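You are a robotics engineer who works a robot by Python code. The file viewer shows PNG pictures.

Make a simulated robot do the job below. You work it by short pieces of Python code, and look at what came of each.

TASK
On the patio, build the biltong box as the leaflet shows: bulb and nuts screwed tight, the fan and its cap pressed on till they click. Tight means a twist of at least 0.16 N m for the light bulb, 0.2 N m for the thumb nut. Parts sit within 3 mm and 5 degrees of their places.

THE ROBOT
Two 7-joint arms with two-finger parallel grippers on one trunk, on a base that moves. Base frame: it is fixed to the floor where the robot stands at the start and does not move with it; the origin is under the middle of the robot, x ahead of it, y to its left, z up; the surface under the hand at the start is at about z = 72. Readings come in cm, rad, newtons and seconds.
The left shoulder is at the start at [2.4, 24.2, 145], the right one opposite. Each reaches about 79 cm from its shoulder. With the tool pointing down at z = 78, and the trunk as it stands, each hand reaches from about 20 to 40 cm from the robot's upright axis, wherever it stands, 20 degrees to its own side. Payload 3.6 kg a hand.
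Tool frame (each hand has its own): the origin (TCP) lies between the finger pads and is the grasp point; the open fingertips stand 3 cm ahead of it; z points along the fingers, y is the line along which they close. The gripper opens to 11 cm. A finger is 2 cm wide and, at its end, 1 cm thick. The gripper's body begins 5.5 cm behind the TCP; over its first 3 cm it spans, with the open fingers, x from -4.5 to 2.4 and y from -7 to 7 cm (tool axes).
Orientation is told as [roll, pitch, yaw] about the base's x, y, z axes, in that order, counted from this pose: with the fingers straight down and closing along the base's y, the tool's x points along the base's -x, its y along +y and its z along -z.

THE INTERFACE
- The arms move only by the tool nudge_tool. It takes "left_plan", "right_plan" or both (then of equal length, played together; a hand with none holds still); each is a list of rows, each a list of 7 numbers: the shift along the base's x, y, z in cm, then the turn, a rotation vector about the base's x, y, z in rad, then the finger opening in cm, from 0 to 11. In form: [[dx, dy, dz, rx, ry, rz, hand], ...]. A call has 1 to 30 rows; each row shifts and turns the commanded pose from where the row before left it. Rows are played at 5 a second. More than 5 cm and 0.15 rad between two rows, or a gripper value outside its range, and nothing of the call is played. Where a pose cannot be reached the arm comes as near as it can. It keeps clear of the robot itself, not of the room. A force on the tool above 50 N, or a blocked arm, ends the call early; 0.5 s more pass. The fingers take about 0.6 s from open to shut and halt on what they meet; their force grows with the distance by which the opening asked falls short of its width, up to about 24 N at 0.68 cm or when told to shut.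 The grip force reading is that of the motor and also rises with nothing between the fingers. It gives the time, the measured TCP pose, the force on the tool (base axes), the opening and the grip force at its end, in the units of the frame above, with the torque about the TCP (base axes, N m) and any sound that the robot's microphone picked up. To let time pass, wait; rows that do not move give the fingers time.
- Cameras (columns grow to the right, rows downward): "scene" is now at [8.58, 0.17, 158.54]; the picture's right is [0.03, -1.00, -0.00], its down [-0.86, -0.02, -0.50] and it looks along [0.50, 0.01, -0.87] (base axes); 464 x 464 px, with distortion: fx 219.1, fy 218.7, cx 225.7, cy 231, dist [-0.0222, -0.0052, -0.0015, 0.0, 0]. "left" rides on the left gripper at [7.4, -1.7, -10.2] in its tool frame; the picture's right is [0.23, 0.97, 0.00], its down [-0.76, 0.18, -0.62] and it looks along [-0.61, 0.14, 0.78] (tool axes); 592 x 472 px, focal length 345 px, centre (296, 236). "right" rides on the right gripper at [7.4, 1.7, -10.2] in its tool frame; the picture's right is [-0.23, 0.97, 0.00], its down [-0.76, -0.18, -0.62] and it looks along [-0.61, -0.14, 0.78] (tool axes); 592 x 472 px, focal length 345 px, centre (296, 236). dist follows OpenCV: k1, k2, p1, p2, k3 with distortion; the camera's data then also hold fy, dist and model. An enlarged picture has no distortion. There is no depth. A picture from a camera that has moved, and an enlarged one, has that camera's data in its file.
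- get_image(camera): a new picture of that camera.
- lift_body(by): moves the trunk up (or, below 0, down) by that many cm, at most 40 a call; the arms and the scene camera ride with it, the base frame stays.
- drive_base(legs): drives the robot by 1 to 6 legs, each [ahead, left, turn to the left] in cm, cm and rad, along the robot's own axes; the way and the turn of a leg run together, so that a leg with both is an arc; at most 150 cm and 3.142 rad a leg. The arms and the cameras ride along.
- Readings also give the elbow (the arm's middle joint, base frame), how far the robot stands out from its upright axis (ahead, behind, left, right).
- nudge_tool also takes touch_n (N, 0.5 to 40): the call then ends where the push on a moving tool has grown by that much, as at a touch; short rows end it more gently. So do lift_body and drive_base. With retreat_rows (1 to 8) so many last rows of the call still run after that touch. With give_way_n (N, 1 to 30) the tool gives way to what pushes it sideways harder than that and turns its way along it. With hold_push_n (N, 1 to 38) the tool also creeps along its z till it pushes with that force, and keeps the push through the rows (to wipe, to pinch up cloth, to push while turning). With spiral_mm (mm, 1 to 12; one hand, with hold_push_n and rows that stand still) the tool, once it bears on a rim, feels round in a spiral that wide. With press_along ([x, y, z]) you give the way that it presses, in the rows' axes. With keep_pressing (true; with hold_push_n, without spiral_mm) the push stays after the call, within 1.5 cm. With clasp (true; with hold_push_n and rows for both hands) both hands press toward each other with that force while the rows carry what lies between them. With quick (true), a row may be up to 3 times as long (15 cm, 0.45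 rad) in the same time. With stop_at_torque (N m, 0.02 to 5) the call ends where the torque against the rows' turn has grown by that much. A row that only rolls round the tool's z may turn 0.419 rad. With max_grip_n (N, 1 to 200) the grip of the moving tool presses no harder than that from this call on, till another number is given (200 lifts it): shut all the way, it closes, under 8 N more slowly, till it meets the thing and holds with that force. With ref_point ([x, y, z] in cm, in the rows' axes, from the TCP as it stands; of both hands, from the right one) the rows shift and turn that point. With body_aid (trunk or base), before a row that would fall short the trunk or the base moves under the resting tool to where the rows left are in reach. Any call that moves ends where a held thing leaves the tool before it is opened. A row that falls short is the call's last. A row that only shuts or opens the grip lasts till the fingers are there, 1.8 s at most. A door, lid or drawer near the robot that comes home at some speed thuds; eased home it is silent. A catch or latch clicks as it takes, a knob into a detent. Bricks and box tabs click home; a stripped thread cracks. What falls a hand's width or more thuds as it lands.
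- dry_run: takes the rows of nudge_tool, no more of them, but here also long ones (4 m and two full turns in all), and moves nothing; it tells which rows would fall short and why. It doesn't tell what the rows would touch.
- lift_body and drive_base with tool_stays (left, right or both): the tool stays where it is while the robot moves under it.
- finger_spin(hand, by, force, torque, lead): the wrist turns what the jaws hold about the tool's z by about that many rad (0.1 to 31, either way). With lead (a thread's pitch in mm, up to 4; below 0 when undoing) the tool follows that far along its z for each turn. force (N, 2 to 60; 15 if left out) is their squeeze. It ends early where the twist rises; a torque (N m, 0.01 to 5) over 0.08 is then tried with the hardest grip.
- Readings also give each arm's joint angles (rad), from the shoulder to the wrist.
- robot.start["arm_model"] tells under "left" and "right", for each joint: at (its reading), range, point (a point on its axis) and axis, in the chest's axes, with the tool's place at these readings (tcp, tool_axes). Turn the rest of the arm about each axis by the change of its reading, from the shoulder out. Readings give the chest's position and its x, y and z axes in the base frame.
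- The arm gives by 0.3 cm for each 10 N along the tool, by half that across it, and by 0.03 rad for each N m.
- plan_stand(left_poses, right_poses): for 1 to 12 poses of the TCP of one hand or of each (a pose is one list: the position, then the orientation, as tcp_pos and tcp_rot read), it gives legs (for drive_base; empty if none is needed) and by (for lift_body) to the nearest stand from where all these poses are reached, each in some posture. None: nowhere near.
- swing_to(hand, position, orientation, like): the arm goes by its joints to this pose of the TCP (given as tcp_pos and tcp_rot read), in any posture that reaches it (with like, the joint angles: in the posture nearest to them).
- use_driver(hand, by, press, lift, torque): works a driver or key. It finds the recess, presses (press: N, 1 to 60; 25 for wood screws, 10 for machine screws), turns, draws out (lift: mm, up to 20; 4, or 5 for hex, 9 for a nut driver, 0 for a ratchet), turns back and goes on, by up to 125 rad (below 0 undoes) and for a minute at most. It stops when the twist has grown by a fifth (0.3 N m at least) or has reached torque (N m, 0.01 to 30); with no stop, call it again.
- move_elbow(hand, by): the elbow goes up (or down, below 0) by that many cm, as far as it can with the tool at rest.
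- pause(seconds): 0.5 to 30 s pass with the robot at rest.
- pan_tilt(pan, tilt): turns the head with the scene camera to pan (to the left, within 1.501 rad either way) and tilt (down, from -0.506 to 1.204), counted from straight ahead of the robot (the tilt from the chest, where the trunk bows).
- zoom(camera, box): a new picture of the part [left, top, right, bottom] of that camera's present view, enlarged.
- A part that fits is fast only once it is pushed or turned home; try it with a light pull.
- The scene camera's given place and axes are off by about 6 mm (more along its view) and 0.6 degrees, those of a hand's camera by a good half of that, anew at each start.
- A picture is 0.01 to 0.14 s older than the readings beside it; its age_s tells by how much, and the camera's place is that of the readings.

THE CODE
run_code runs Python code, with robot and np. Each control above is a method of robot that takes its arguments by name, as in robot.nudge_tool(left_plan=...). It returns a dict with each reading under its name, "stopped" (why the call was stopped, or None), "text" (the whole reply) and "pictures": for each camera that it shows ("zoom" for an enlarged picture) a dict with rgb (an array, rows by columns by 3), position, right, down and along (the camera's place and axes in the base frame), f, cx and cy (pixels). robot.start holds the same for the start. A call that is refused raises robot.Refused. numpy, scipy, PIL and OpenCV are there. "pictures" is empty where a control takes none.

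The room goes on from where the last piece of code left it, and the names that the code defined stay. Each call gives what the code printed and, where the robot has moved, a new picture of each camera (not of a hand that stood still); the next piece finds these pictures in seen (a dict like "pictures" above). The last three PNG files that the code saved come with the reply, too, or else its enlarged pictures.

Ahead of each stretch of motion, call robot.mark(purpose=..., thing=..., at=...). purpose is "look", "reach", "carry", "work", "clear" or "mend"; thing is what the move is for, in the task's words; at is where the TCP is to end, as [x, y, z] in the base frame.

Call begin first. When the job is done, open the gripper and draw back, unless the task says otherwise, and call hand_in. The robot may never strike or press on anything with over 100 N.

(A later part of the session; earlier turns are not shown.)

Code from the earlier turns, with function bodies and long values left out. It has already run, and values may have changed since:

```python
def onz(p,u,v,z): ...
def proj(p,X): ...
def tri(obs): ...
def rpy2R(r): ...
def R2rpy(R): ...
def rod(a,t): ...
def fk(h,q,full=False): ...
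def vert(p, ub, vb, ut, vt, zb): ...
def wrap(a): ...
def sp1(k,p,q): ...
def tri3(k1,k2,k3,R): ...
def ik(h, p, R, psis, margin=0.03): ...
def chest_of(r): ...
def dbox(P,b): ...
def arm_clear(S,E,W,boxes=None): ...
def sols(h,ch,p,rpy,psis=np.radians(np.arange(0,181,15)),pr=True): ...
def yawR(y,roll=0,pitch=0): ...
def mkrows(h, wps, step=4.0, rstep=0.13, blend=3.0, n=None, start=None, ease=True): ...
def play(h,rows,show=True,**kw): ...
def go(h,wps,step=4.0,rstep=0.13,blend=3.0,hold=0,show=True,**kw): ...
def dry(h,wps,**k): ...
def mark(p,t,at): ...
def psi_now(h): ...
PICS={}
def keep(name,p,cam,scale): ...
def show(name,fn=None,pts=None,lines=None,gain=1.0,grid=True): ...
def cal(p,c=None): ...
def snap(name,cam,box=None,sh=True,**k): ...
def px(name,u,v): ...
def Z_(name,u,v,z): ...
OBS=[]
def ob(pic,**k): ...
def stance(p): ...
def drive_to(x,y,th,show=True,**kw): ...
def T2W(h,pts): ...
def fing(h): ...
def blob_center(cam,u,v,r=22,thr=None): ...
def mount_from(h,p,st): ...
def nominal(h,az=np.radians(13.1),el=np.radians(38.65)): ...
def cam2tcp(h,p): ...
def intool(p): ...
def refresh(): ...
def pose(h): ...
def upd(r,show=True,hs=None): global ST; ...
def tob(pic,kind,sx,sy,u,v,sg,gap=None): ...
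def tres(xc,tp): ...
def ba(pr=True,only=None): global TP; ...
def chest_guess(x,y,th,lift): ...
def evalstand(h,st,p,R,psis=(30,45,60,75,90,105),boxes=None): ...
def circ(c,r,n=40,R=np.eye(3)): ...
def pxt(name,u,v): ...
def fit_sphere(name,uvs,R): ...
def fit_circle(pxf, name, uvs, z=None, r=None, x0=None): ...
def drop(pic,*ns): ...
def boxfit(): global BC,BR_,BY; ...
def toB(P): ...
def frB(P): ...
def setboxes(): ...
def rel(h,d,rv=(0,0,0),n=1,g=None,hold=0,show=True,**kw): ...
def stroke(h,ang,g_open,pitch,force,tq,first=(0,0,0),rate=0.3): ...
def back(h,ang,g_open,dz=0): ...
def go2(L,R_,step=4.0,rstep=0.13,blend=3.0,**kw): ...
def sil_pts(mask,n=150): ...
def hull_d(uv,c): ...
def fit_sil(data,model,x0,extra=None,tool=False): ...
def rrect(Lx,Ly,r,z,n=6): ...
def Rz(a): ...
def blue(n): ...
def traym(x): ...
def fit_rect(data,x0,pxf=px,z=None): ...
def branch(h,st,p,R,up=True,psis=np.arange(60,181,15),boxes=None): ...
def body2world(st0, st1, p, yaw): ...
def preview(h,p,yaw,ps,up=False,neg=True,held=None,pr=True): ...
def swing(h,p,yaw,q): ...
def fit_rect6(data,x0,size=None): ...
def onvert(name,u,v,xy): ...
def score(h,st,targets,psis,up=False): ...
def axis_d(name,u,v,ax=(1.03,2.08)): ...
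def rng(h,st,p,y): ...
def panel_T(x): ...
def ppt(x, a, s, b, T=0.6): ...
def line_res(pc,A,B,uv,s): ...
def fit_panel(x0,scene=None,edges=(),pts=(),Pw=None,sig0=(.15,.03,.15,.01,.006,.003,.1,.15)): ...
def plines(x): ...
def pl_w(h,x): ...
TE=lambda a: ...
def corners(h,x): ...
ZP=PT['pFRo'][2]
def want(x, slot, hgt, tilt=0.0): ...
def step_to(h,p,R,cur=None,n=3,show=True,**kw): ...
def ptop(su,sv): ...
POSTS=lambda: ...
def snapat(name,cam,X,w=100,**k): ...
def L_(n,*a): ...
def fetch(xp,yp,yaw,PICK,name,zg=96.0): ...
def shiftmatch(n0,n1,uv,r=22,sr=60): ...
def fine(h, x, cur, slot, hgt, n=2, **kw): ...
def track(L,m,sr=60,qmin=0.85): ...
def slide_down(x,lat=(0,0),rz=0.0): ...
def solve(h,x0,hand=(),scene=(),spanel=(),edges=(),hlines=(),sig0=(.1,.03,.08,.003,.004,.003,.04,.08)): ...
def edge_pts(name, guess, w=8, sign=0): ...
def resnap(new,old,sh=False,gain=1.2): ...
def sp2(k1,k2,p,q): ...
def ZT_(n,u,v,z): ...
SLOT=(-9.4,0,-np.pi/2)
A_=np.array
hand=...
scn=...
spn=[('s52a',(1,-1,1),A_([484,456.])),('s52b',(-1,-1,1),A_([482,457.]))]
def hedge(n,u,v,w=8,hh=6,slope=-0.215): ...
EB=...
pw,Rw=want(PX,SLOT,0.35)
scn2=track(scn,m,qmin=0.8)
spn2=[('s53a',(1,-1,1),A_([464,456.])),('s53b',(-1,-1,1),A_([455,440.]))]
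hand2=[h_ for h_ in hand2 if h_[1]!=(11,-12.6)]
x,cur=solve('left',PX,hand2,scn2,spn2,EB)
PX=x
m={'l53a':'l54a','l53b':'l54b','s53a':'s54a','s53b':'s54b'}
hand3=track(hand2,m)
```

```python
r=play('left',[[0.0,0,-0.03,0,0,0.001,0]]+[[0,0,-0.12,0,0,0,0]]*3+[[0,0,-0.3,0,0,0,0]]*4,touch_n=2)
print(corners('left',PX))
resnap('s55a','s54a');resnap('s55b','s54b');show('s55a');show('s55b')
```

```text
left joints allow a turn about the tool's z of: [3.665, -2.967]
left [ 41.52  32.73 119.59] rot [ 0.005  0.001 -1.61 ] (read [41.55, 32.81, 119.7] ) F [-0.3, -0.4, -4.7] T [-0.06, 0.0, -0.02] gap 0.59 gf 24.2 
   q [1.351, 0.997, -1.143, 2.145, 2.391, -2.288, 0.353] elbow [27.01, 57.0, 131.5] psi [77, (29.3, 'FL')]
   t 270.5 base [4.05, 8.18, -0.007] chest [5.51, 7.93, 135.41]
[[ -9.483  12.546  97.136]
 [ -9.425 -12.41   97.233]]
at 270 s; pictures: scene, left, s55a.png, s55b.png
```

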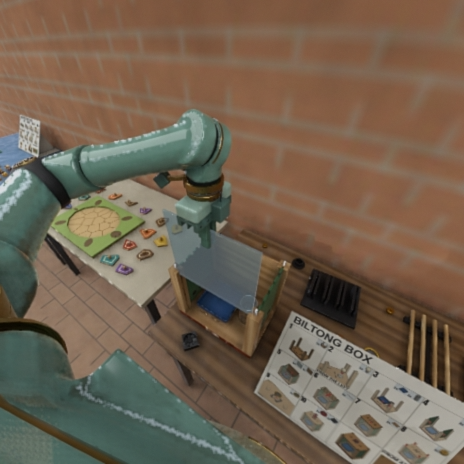

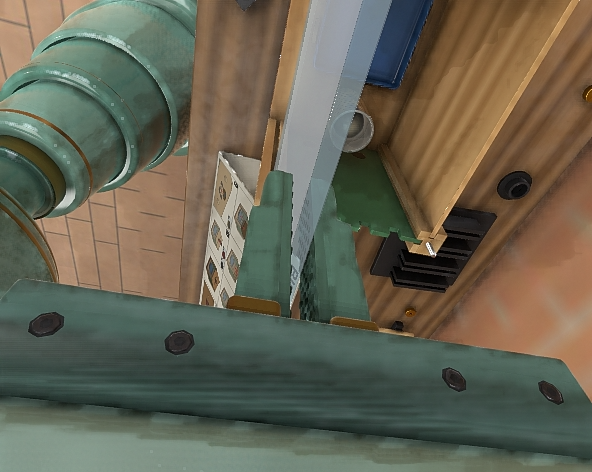

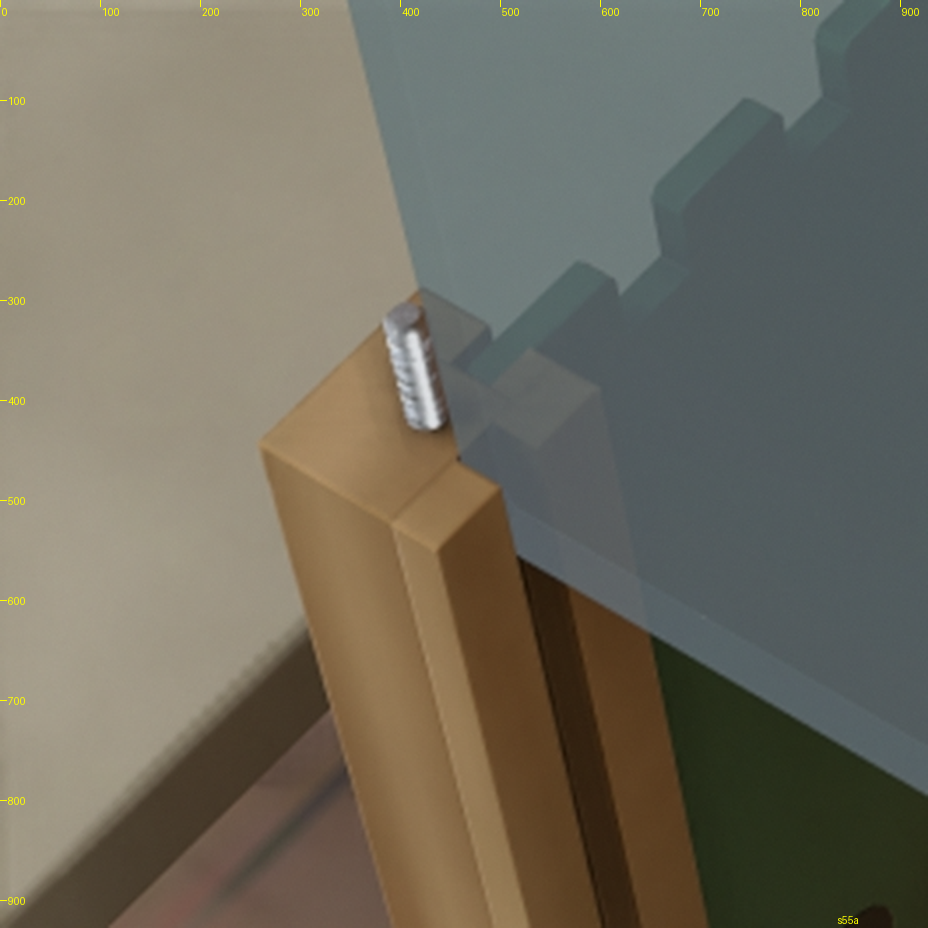

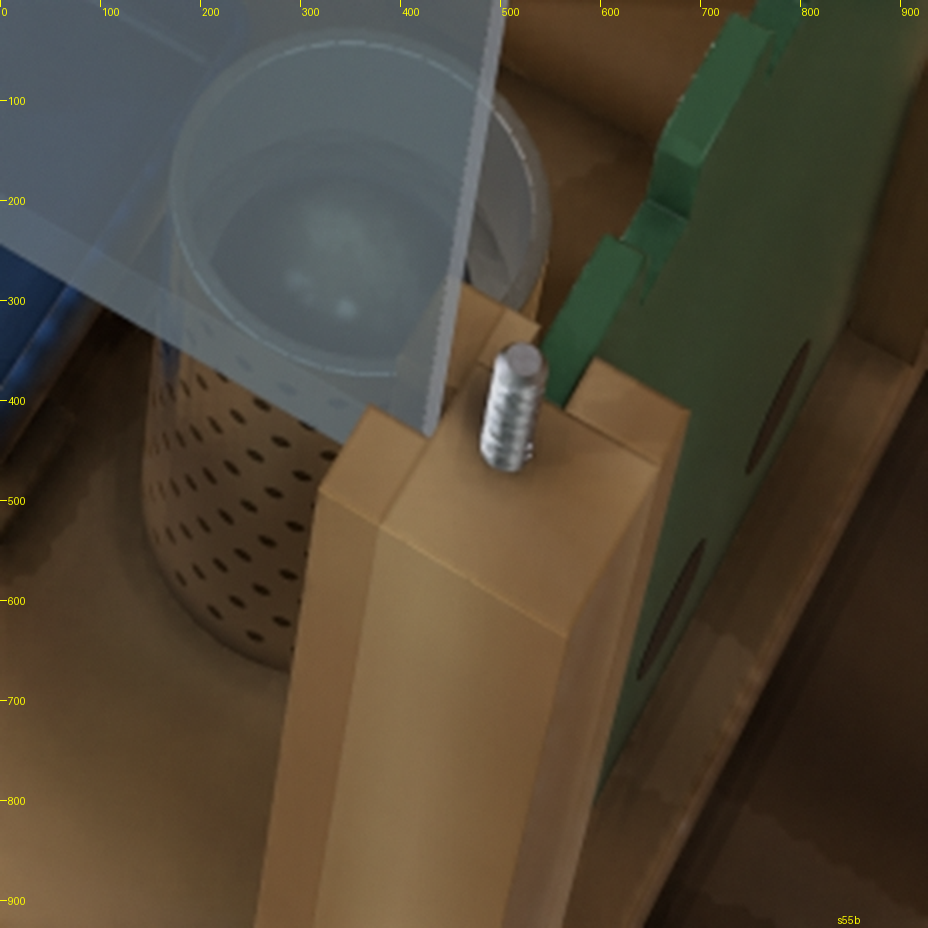

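```python
r=slide_down(PX,lat=(0.03,-0.05))
snapat('s56a','scene',frB([-9.4,12.6,ZP]),40); snapat('s56b','scene',frB([-9.4,-12.6,ZP]),40); snapat('s56c','scene',frB([-9.4,0,76]),80)
```

```text
STOPPED: stopped in row 15 (left hand): the force on the tool changed by as much as was asked; the commanded pose now lies on the row's line, as far along as the tool got
left joints allow a turn about the tool's z of: [3.491, -2.967] | stopped in row 15 (left hand): the force on the tool changed by as much as was asked; the commanded pose now lies on the row's line, as far along as the tool got
left [ 41.47  32.65 106.05] rot [ 0.007  0.005 -1.612] (read [41.54, 32.79, 106.01] ) F [2.7, -0.6, -5.3] T [-0.09, -0.07, 0.04] gap 0.59 gf 24.0 
   q [0.901, 0.951, -1.072, 2.093, 1.861, -2.054, 0.112] elbow [24.27, 56.02, 122.88] psi [74, (20.3, 'FL')]
   t 276.9 base [4.05, 8.18, -0.007] chest [5.56, 7.93, 135.44]
[[ -9.472  12.555  83.648]
 [ -9.469 -12.4    83.649]]
at 277 s; pictures: scene, left, s56a.png, s56b.png, s56c.png
```

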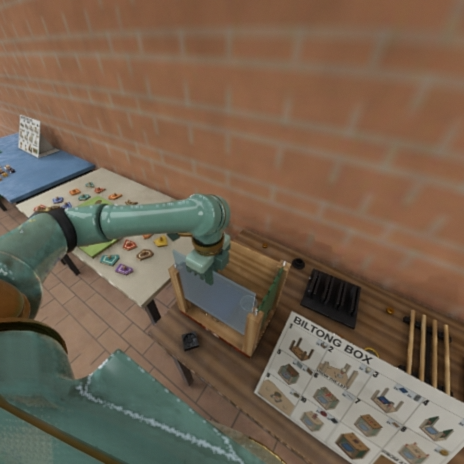

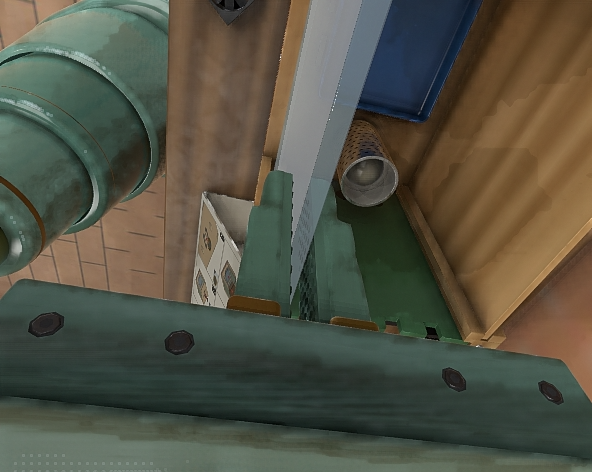

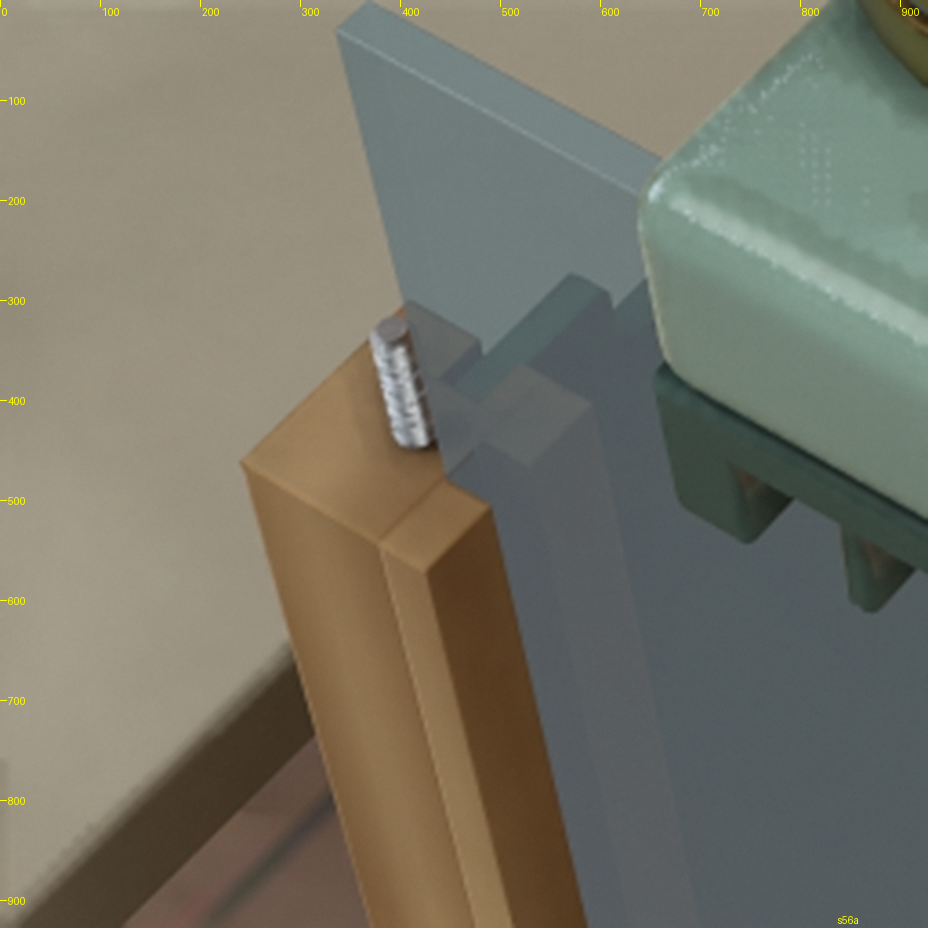

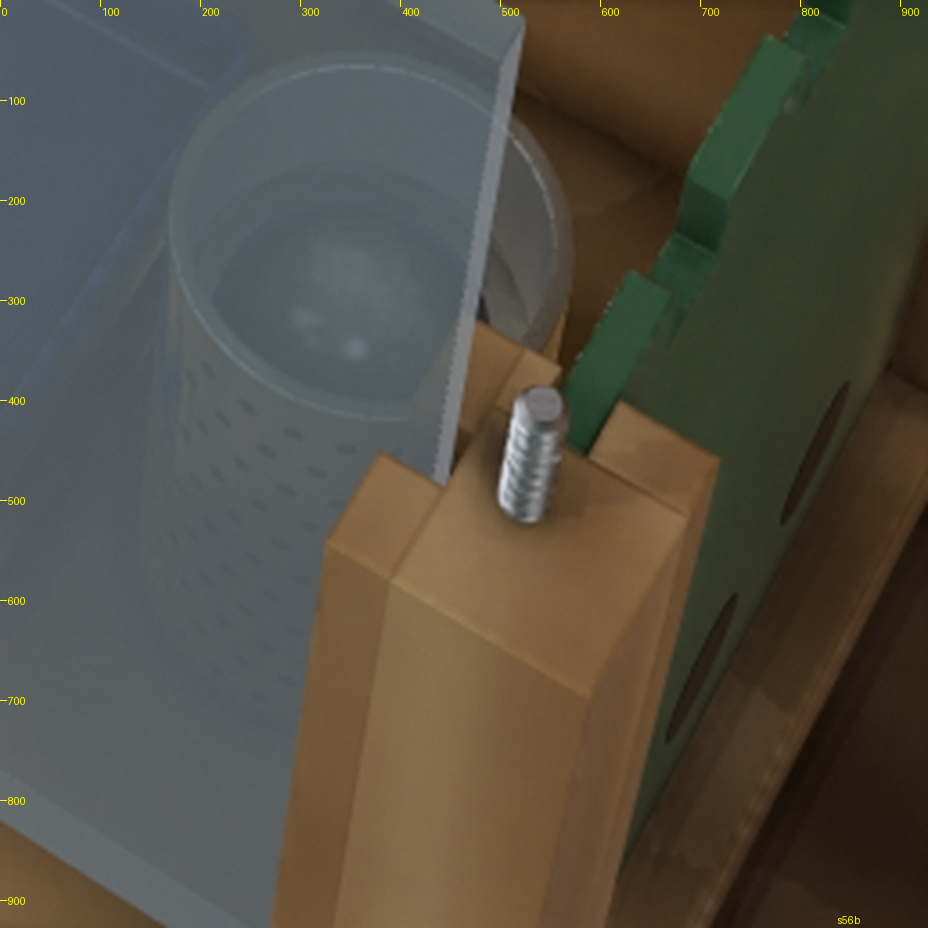

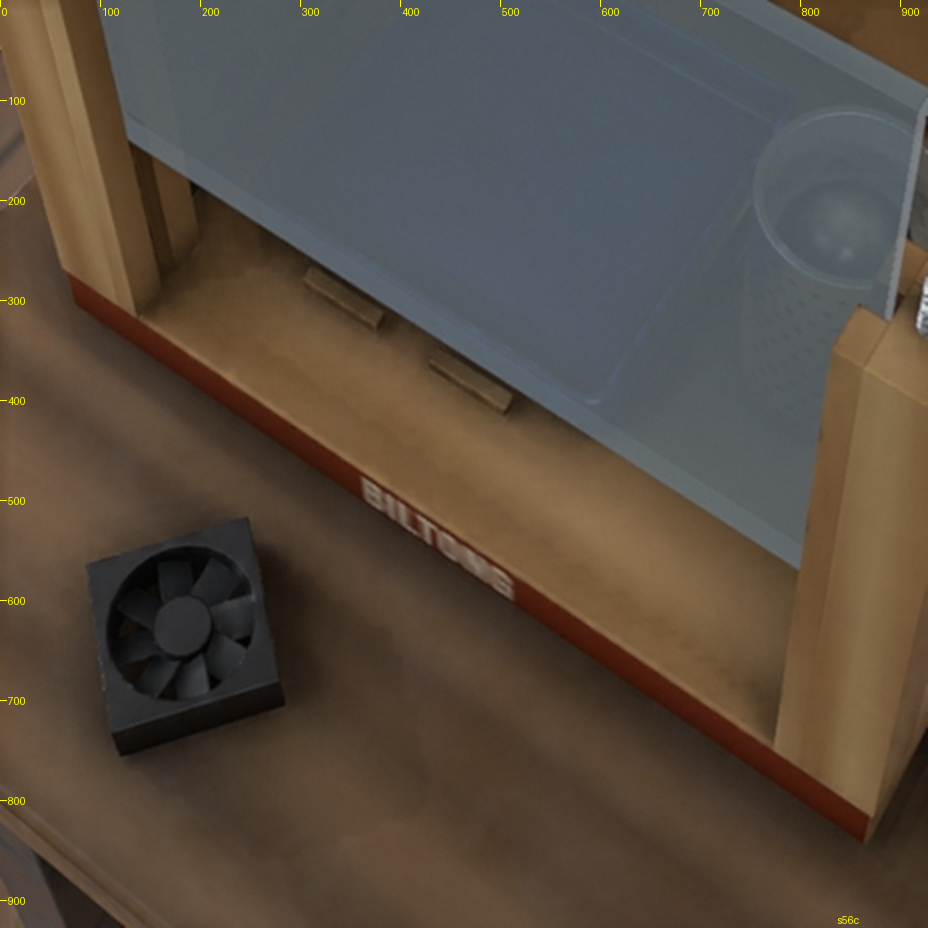

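```python
r=play('left',[[0.065,-0.04,-0.6,0,0,0,0]]*2+[[0,0,-1.0,0,0,0,0]]*6+[[0,0,-0.4,0,0,0,0]]*7,touch_n=5); print(corners('left',PX))
snapat('s57a','scene',frB([-9.4,12.6,ZP]),40); snapat('s57b','scene',frB([-9.4,-12.6,ZP]),40); snapat('s57c','scene',frB([-9.4,0,76]),80)
```

```text
STOPPED: stopped in row 14 (left hand): the force on the tool changed by as much as was asked; the commanded pose now lies on the row's line, as far along as the tool got
left joints allow a turn about the tool's z of: [2.793, -2.967] | stopped in row 14 (left hand): the force on the tool changed by as much as was asked; the commanded pose now lies on the row's line, as far along as the tool got
left [41.69 32.65 97.21] rot [ 0.002  0.006 -1.613] (read [41.69, 32.66, 97.31] ) F [0.2, -0.7, -4.2] T [-0.02, 0.06, -0.03] gap 0.59 gf 24.1 
   q [0.716, 0.876, -1.082, 1.937, 1.569, -1.855, -0.079] elbow [22.46, 54.37, 119.05] psi [73, (13.9, 'FL')]
   t 281.4 base [4.05, 8.18, -0.007] chest [5.5, 7.93, 135.44]
[[ -9.343  12.584  74.814]
 [ -9.358 -12.372  74.792]]
at 281 s; pictures: scene, left, s57a.png, s57b.png, s57c.png
```

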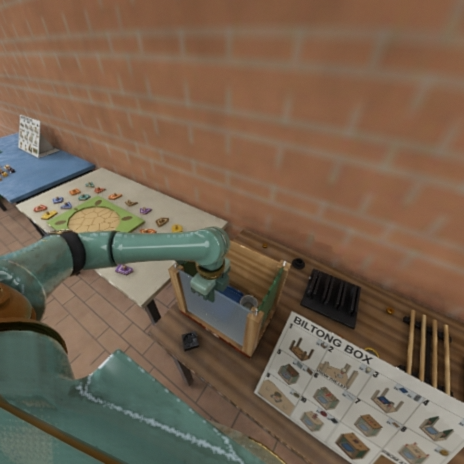

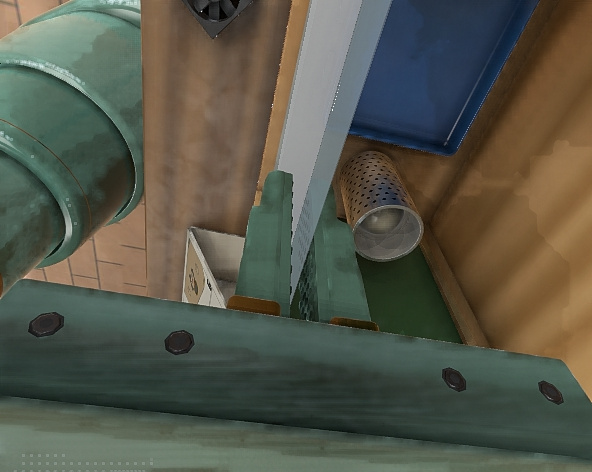

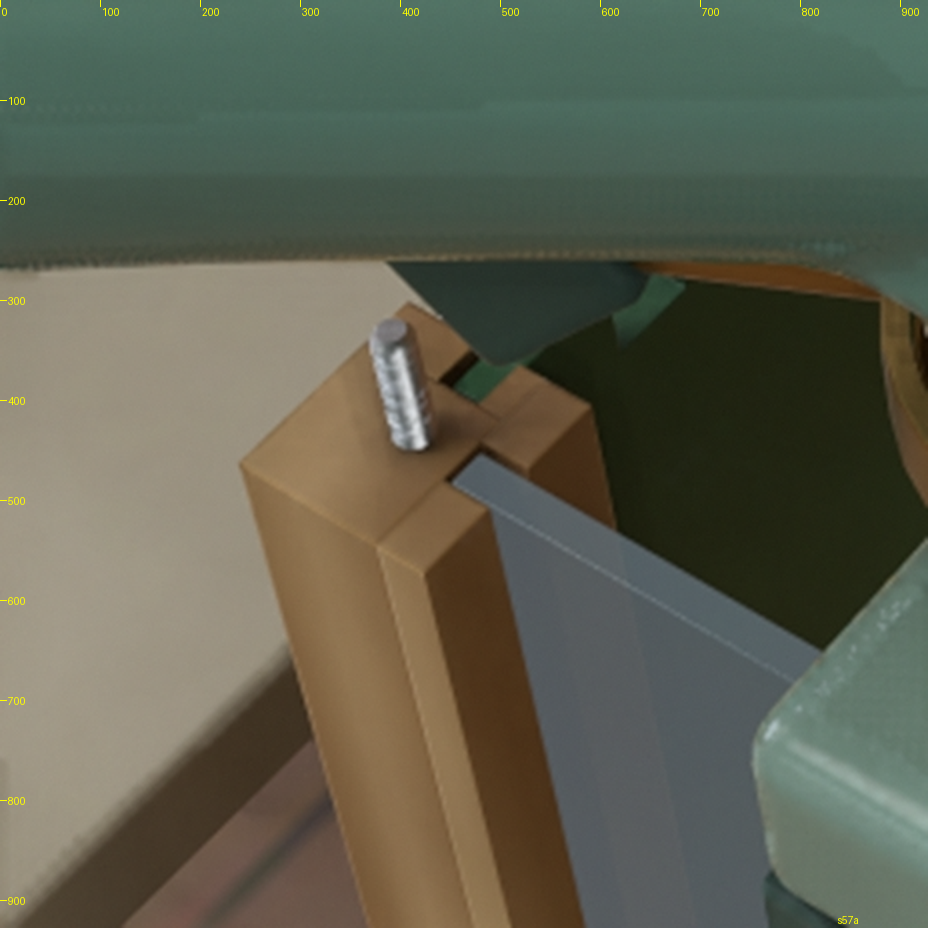

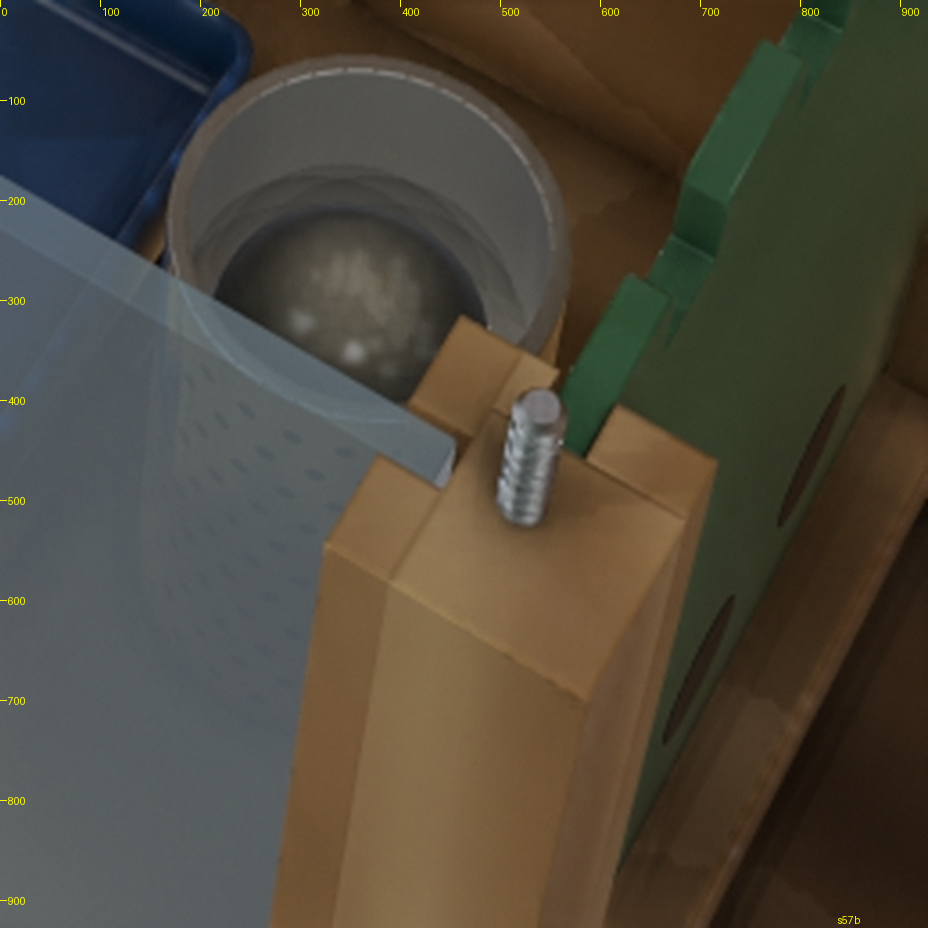

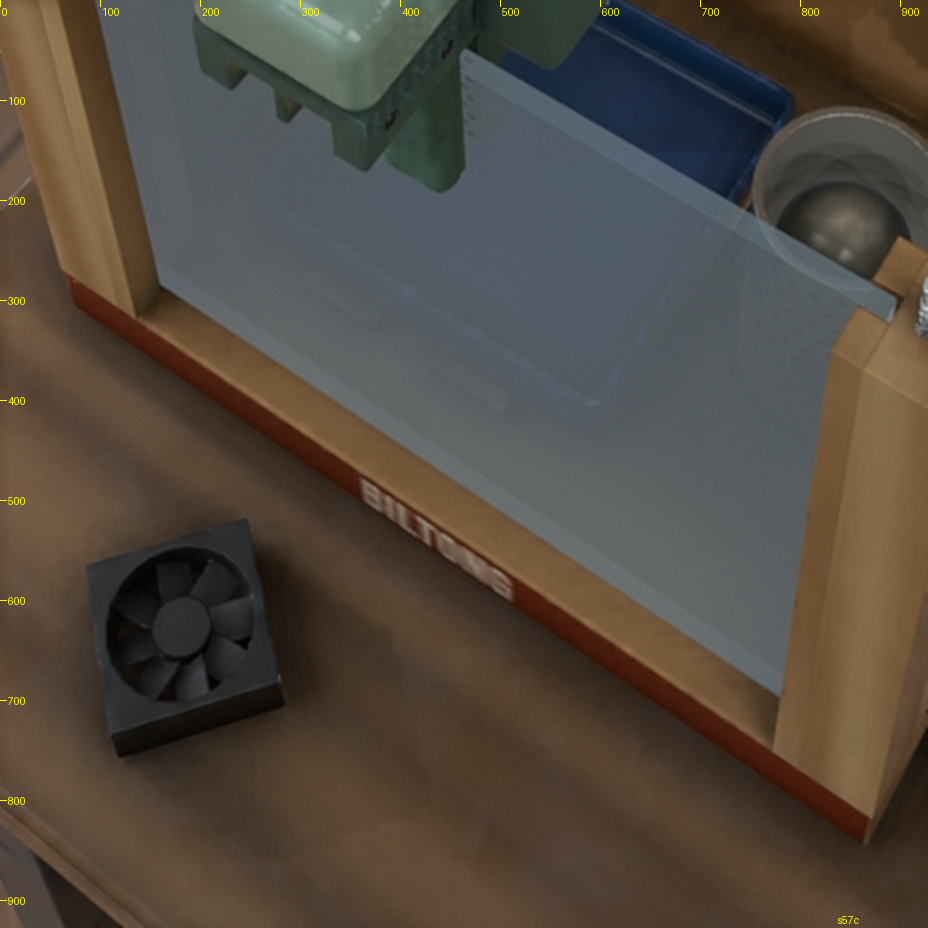

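```python
print([k for k in PICS if k.startswith(('lf','leaf','z','s0','s1','s2','s3'))][:80])
snap('lfA','right',[330,20,470,132]); snap('lfB','right',[400,50,530,154]); snap('lfC','right',[240,0,380,112])
```

```text
['s1', 's2', 's3a', 's3b', 's24', 's31', 's33', 's34', 's35', 's36', 's39']
at 281 s; pictures: lfA.png, lfB.png, lfC.png
```

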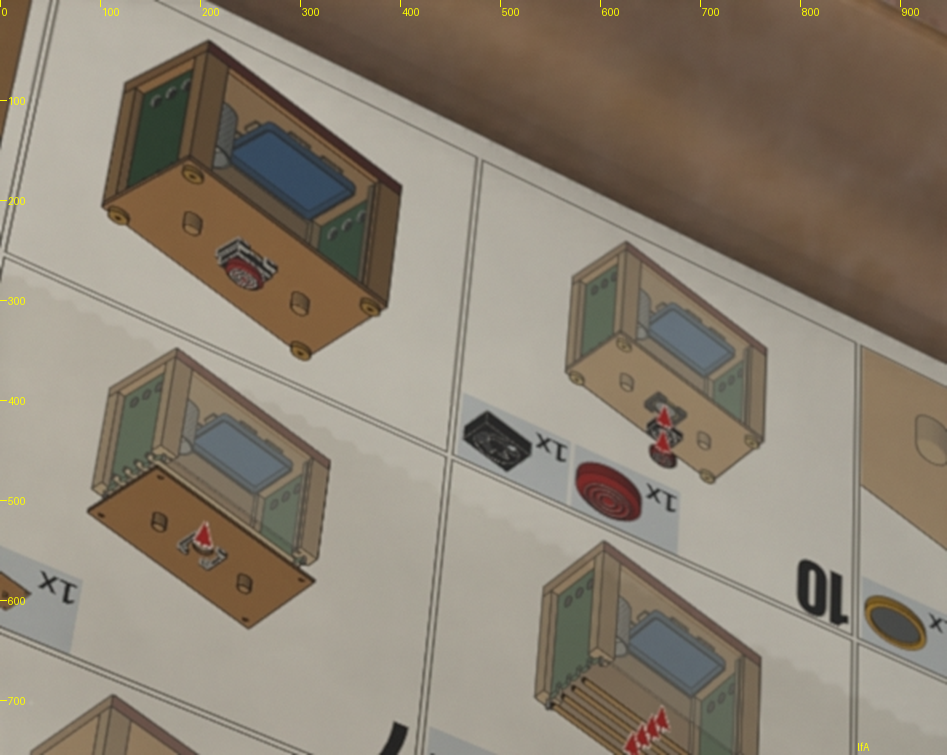

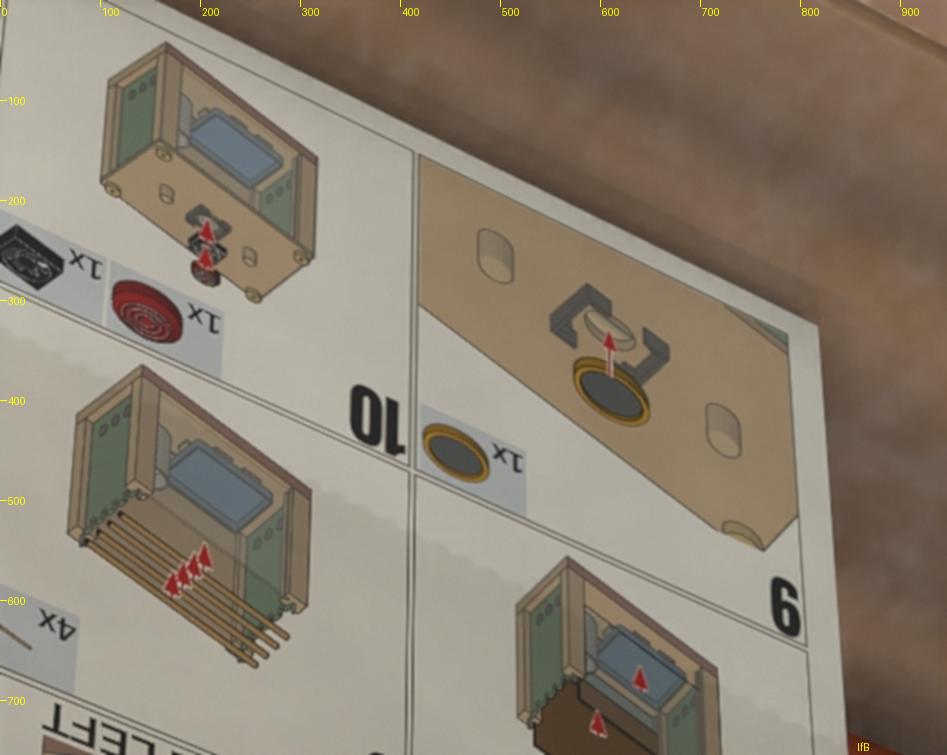

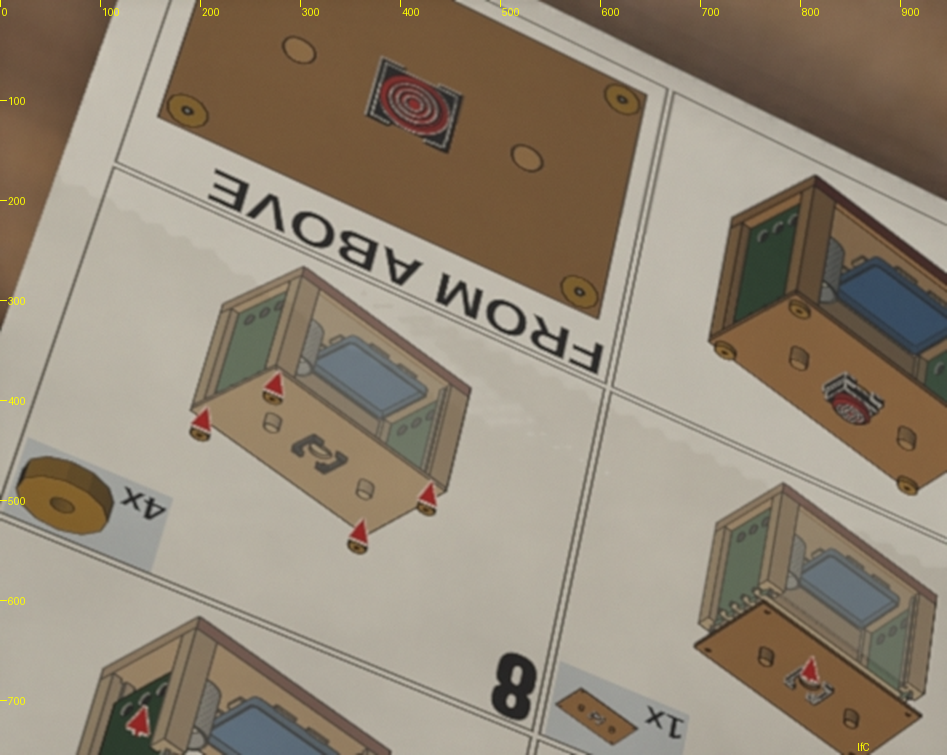

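```python
show('l50a');show('l50b');show('l48b')
```

```text
at 281 s; pictures: l50a.png, l50b.png, l48b.png
```

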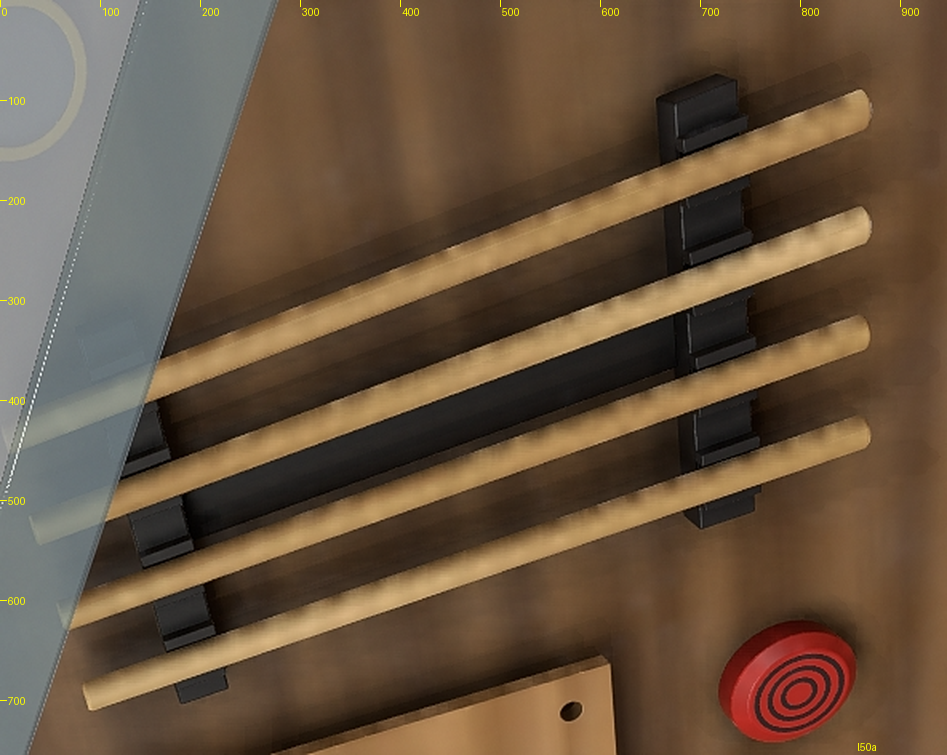

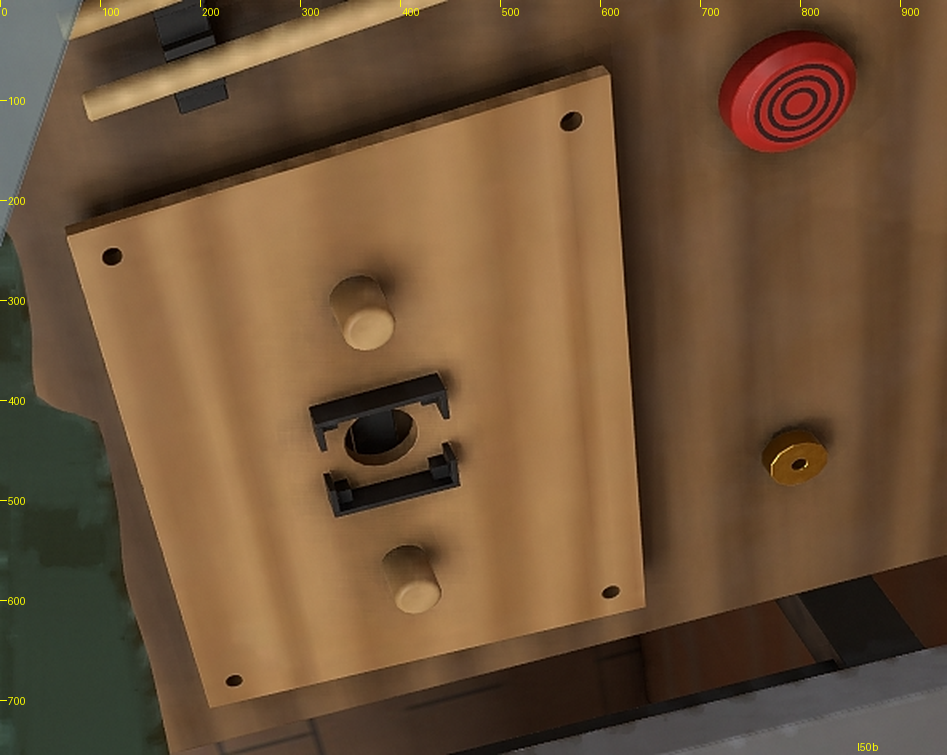

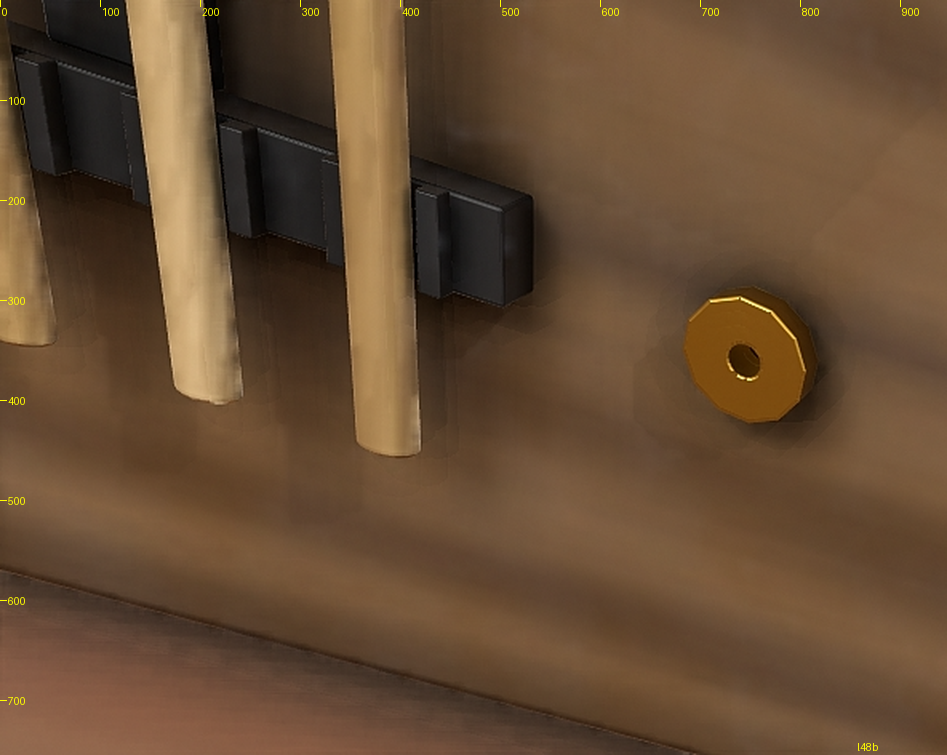

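```python
snap('r57a','right',[120,120,260,270-38]); snap('r57b','right',[0,70,170,205]); show('r48a')
```

```text
at 281 s; pictures: r57a.png, r57b.png, r48a.png
```

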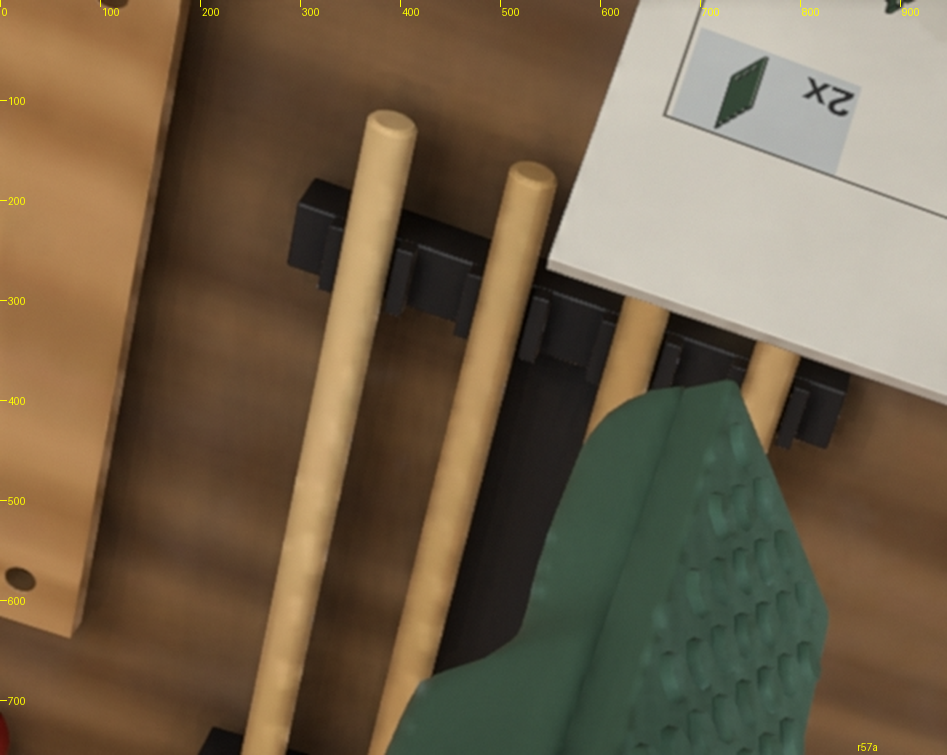

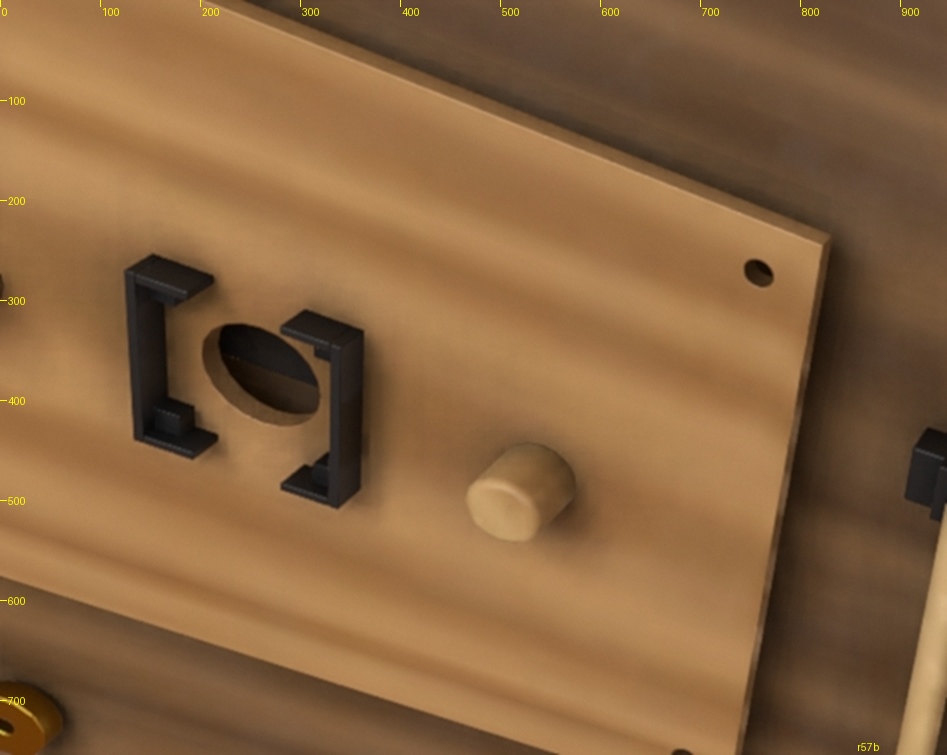

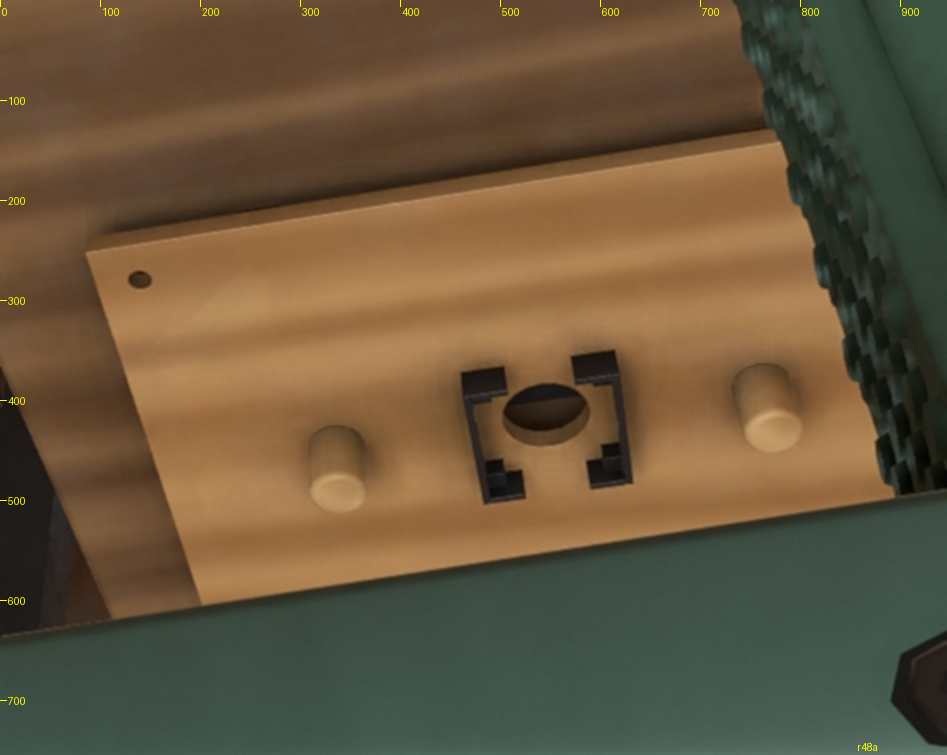

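```python
ob('s48a',r1n=(237,902),r2n=(352,901),r3n=(468,900),r4n=(584,899),r1f=(167,185,4),r2f=(259,184,4),r3f=(349,183,4),r4f=(440,183,4),cap=(709,231),hBL=(691,410))
ob('s48b',nutD=(467,211),hBR=(625,342),hFL=(186,699),hFR=(808,710),kL=(267,473),kR=(616,480),bBL=(352,437,3),bBR=(471,438,3),bFR=(516,547,3),bFL=(388,545,3))
ob('l50a',r1f=(864,108,3),r2f=(863,225,3),r3f=(862,333,3),r4f=(862,433,3),r4n=(89,697,2),r3n=(63,617,3),r2n=(35,531,2))
ob('l50b',hBL=(571,121),hFL=(112,256),hFR=(234,681),hBR=(611,592),cap=(798,103),nutD=(799,464),kL=(369,329),kR=(418,596),bFL=(313,421,3),bBL=(444,388,3),bBR=(459,486,2),bFR=(335,517,2))
ob('l48b',r1f=(389,444,4),r2f=(208,392,4),nutC=(743,361))
ob('r57a',r4n=(392,124),r3n=(533,175),hBL=(20,579))
ob('r57b',hFL=(759,272),kL=(503,510),bFR=(125,272,2),bBR=(134,439,2),bBL=(338,508,2),bFL=(340,348,3))
ob('r48a',hFR=(140,280),kR=(338,493),kL=(773,432),bBR=(484,503,2),bBL=(632,483,2))
print(sorted({o[1] for o in OBS}))
ba(only='r\\d|h[FB]|k[LR]|b[FB]|cap|nut|mesh|fan')
```

```text
['bBL', 'bBR', 'bFL', 'bFR', 'bulb', 'cap', 'clFT', 'clNB', 'clNT', 'fan', 'g1FT', 'g1NB', 'g1NT', 'g2FT', 'g2NB', 'g2NT', 'gBL', 'gBR', 'gFL', 'gFR', 'gLB', 'gLF', 'gRB', 'gRF', 'guard', 'hBL', 'hBR', 'hFL', 'hFR', 'kL', 'kR', 'leafTL', 'leafTR', 'mesh', 'nutA', 'nutB', 'nutC', 'nutD', 'pBLi', 'pBLo', 'pBRo', 'pFLi', 'pFLo', 'pFRi', 'pFRo', 'r1f', 'r1n', 'r2f', 'r2n', 'r3f', 'r3n', 'r4f', 'r4n', 'sock', 'tBL', 'tBR', 'tFL', 'tFR', 'woodFT', 'woodNB', 'woodNT']
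  outlier s1 tFL [ 0.7 -3.7]
  outlier s1 bFR [42.8 46.7]
  outlier s1 bFL [118.6  28.1]
  outlier s1 pFLo [-0.2 -5.1]
  outlier l1a bFR [ 79.6 -83.4]
  outlier l1b bFL [-60.3  -7.7]
  outlier l_post pFRo [-9.6  1.6]
  outlier l0 bFR [-17.1  -8.8]
  outlier l0 gFL [2.5 0.3]
  outlier s2 tBR [ 3.  -2.9]
  outlier s2 cap [-5.8  2.5]
  outlier s2 g1NB [4.5 0.5]
  outlier s2 hBL [-3.5  2.4]
  outlier s2 hBR [5.1 0.1]
  outlier s_leaf cap [-5.  -1.2]
  outlier s_leaf hBL [-7.9  0.1]
  outlier s9 bFR [11.7 73. ]
  outlier s9 bFL [81.  83.2]
  outlier r9 hFL [-0.7 -5.4]
  outlier r17b hFL [24.6  5.2]
  outlier r0 hFL [ 0.4 -2.5]
  outlier l33a nutC [1.4 6.3]
  outlier l33a nutD [-8.2 -0.5]
  outlier l33a cap [14.7  3.3]
  outlier l33a hFL [-3.1 -9.1]
  outlier l33a mesh [2.7 7.5]
  outlier s48a r1f [  3.9 -33.8]
  outlier s48a r2f [  2.  -30.2]
  outlier s48a cap [ 6.  -2.2]
  outlier s48a hBL [-0.9 -8.1]
  outlier s48b hFL [ 1.3 -8.9]
  outlier s48b kL [2.8 3.1]
  outlier s48b kR [0.5 6.4]
  outlier s48b bFR [-1654.6   661.4]
  outlier s48b bFL [-2178.4   652.1]
  outlier l50a r1f [-64.2  75.6]
  outlier l50a r2f [-52.9  55. ]
  outlier l50a r4n [ 5.9 29.1]
  outlier l50a r3n [ 7.7 36.9]
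  outlier l50a r2n [ 5.5 45.5]
  outlier l50b hFL [54.7 -5.5]
  outlier l50b hFR [17.4  4.9]
  outlier l50b cap [-7.4  0.6]
  outlier l50b bFL [-1373.9 -2545.4]
  outlier l50b bFR [ -956.2 -1538.6]
  outlier l48b r1f [7.3 9.3]
  outlier r57b hFL [-18.    1.5]
  outlier r57b bFR [2304.4   17.9]
  outlier r57b bFL [2611.6  184.4]
rms 100.99 n 235 tool rms 1.38 nuis rms 20.32 TP [ 2.317 -6.505  2.427  4.429  0.965  0.004  2.841]
scene [ 0.55 -0.64 -0.38  2.36  0.85 -1.04] +- [0.11 0.12 0.13 1.39 1.44 1.14]
left [ 0.07 -0.16  0.28 21.17 -4.01  0.04] +- [0.02 0.07 0.1  1.43 1.01 0.68]
right [-0.31  0.19 -0.17 -1.17  6.92 -4.91] +- [0.02 0.07 0.1  1.58 1.61 0.7 ]
bFR [41.68 17.37 56.42] [1.   0.08 3.22]
bFL [44.3  47.61 56.42] [0.9  0.06 3.22]
fan [33.77 37.8  72.93] [0.06 0.06 0.17]
nutA [89.34 33.68 72.87] [0.09 0.07 0.18]
nutB [60.78 -6.73 72.78] [0.11 0.16 0.26]
mesh [ 60.17 -16.67  72.49] [0.14 0.19 0.34]
nutC [ 81.28 -21.74  73.21] [0.11 0.09 0.22]
cap [ 81.25 -49.41  72.95] [0.33 0.29 0.48]
nutD [ 78.05 -68.08  74.55] [0.26 0.31 0.4 ]
hBL [ 71.66 -45.2   75.17] [0.17 0.18 0.27]
hBR [ 67.41 -70.45  77.16] [0.29 0.37 0.46]
hFL [ 52.97 -44.02  74.38] [0.13 0.09 0.17]
r2n [ 52.59 -28.52  78.39] [0.34 0.19 0.66]
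r3n [ 52.5  -32.17  78.36] [0.33 0.19 0.62]
r4n [ 52.24 -35.7   78.27] [0.31 0.19 0.58]
r1f [ 83.5  -27.22  77.28] [0.31 0.32 0.69]
r2f [ 83.47 -30.87  76.8 ] [0.26 0.31 0.56]
r3f [ 87.67 -36.02  69.48] [0.71 0.33 1.02]
r4f [ 86.71 -39.81  70.38] [0.62 0.36 0.92]
hFR [ 48.51 -68.42  78.07] [0.26 0.29 0.43]
kL [ 60.5  -49.33  79.07] [0.23 0.19 0.34]
kR [ 58.33 -64.44  79.89] [0.27 0.27 0.39]
bBL [ 62.73 -54.57  77.87] [0.25 0.22 0.37]
bBR [ 61.85 -59.92  78.22] [0.27 0.25 0.37]
at 281 s; pictures: none, as the robot has not moved
```

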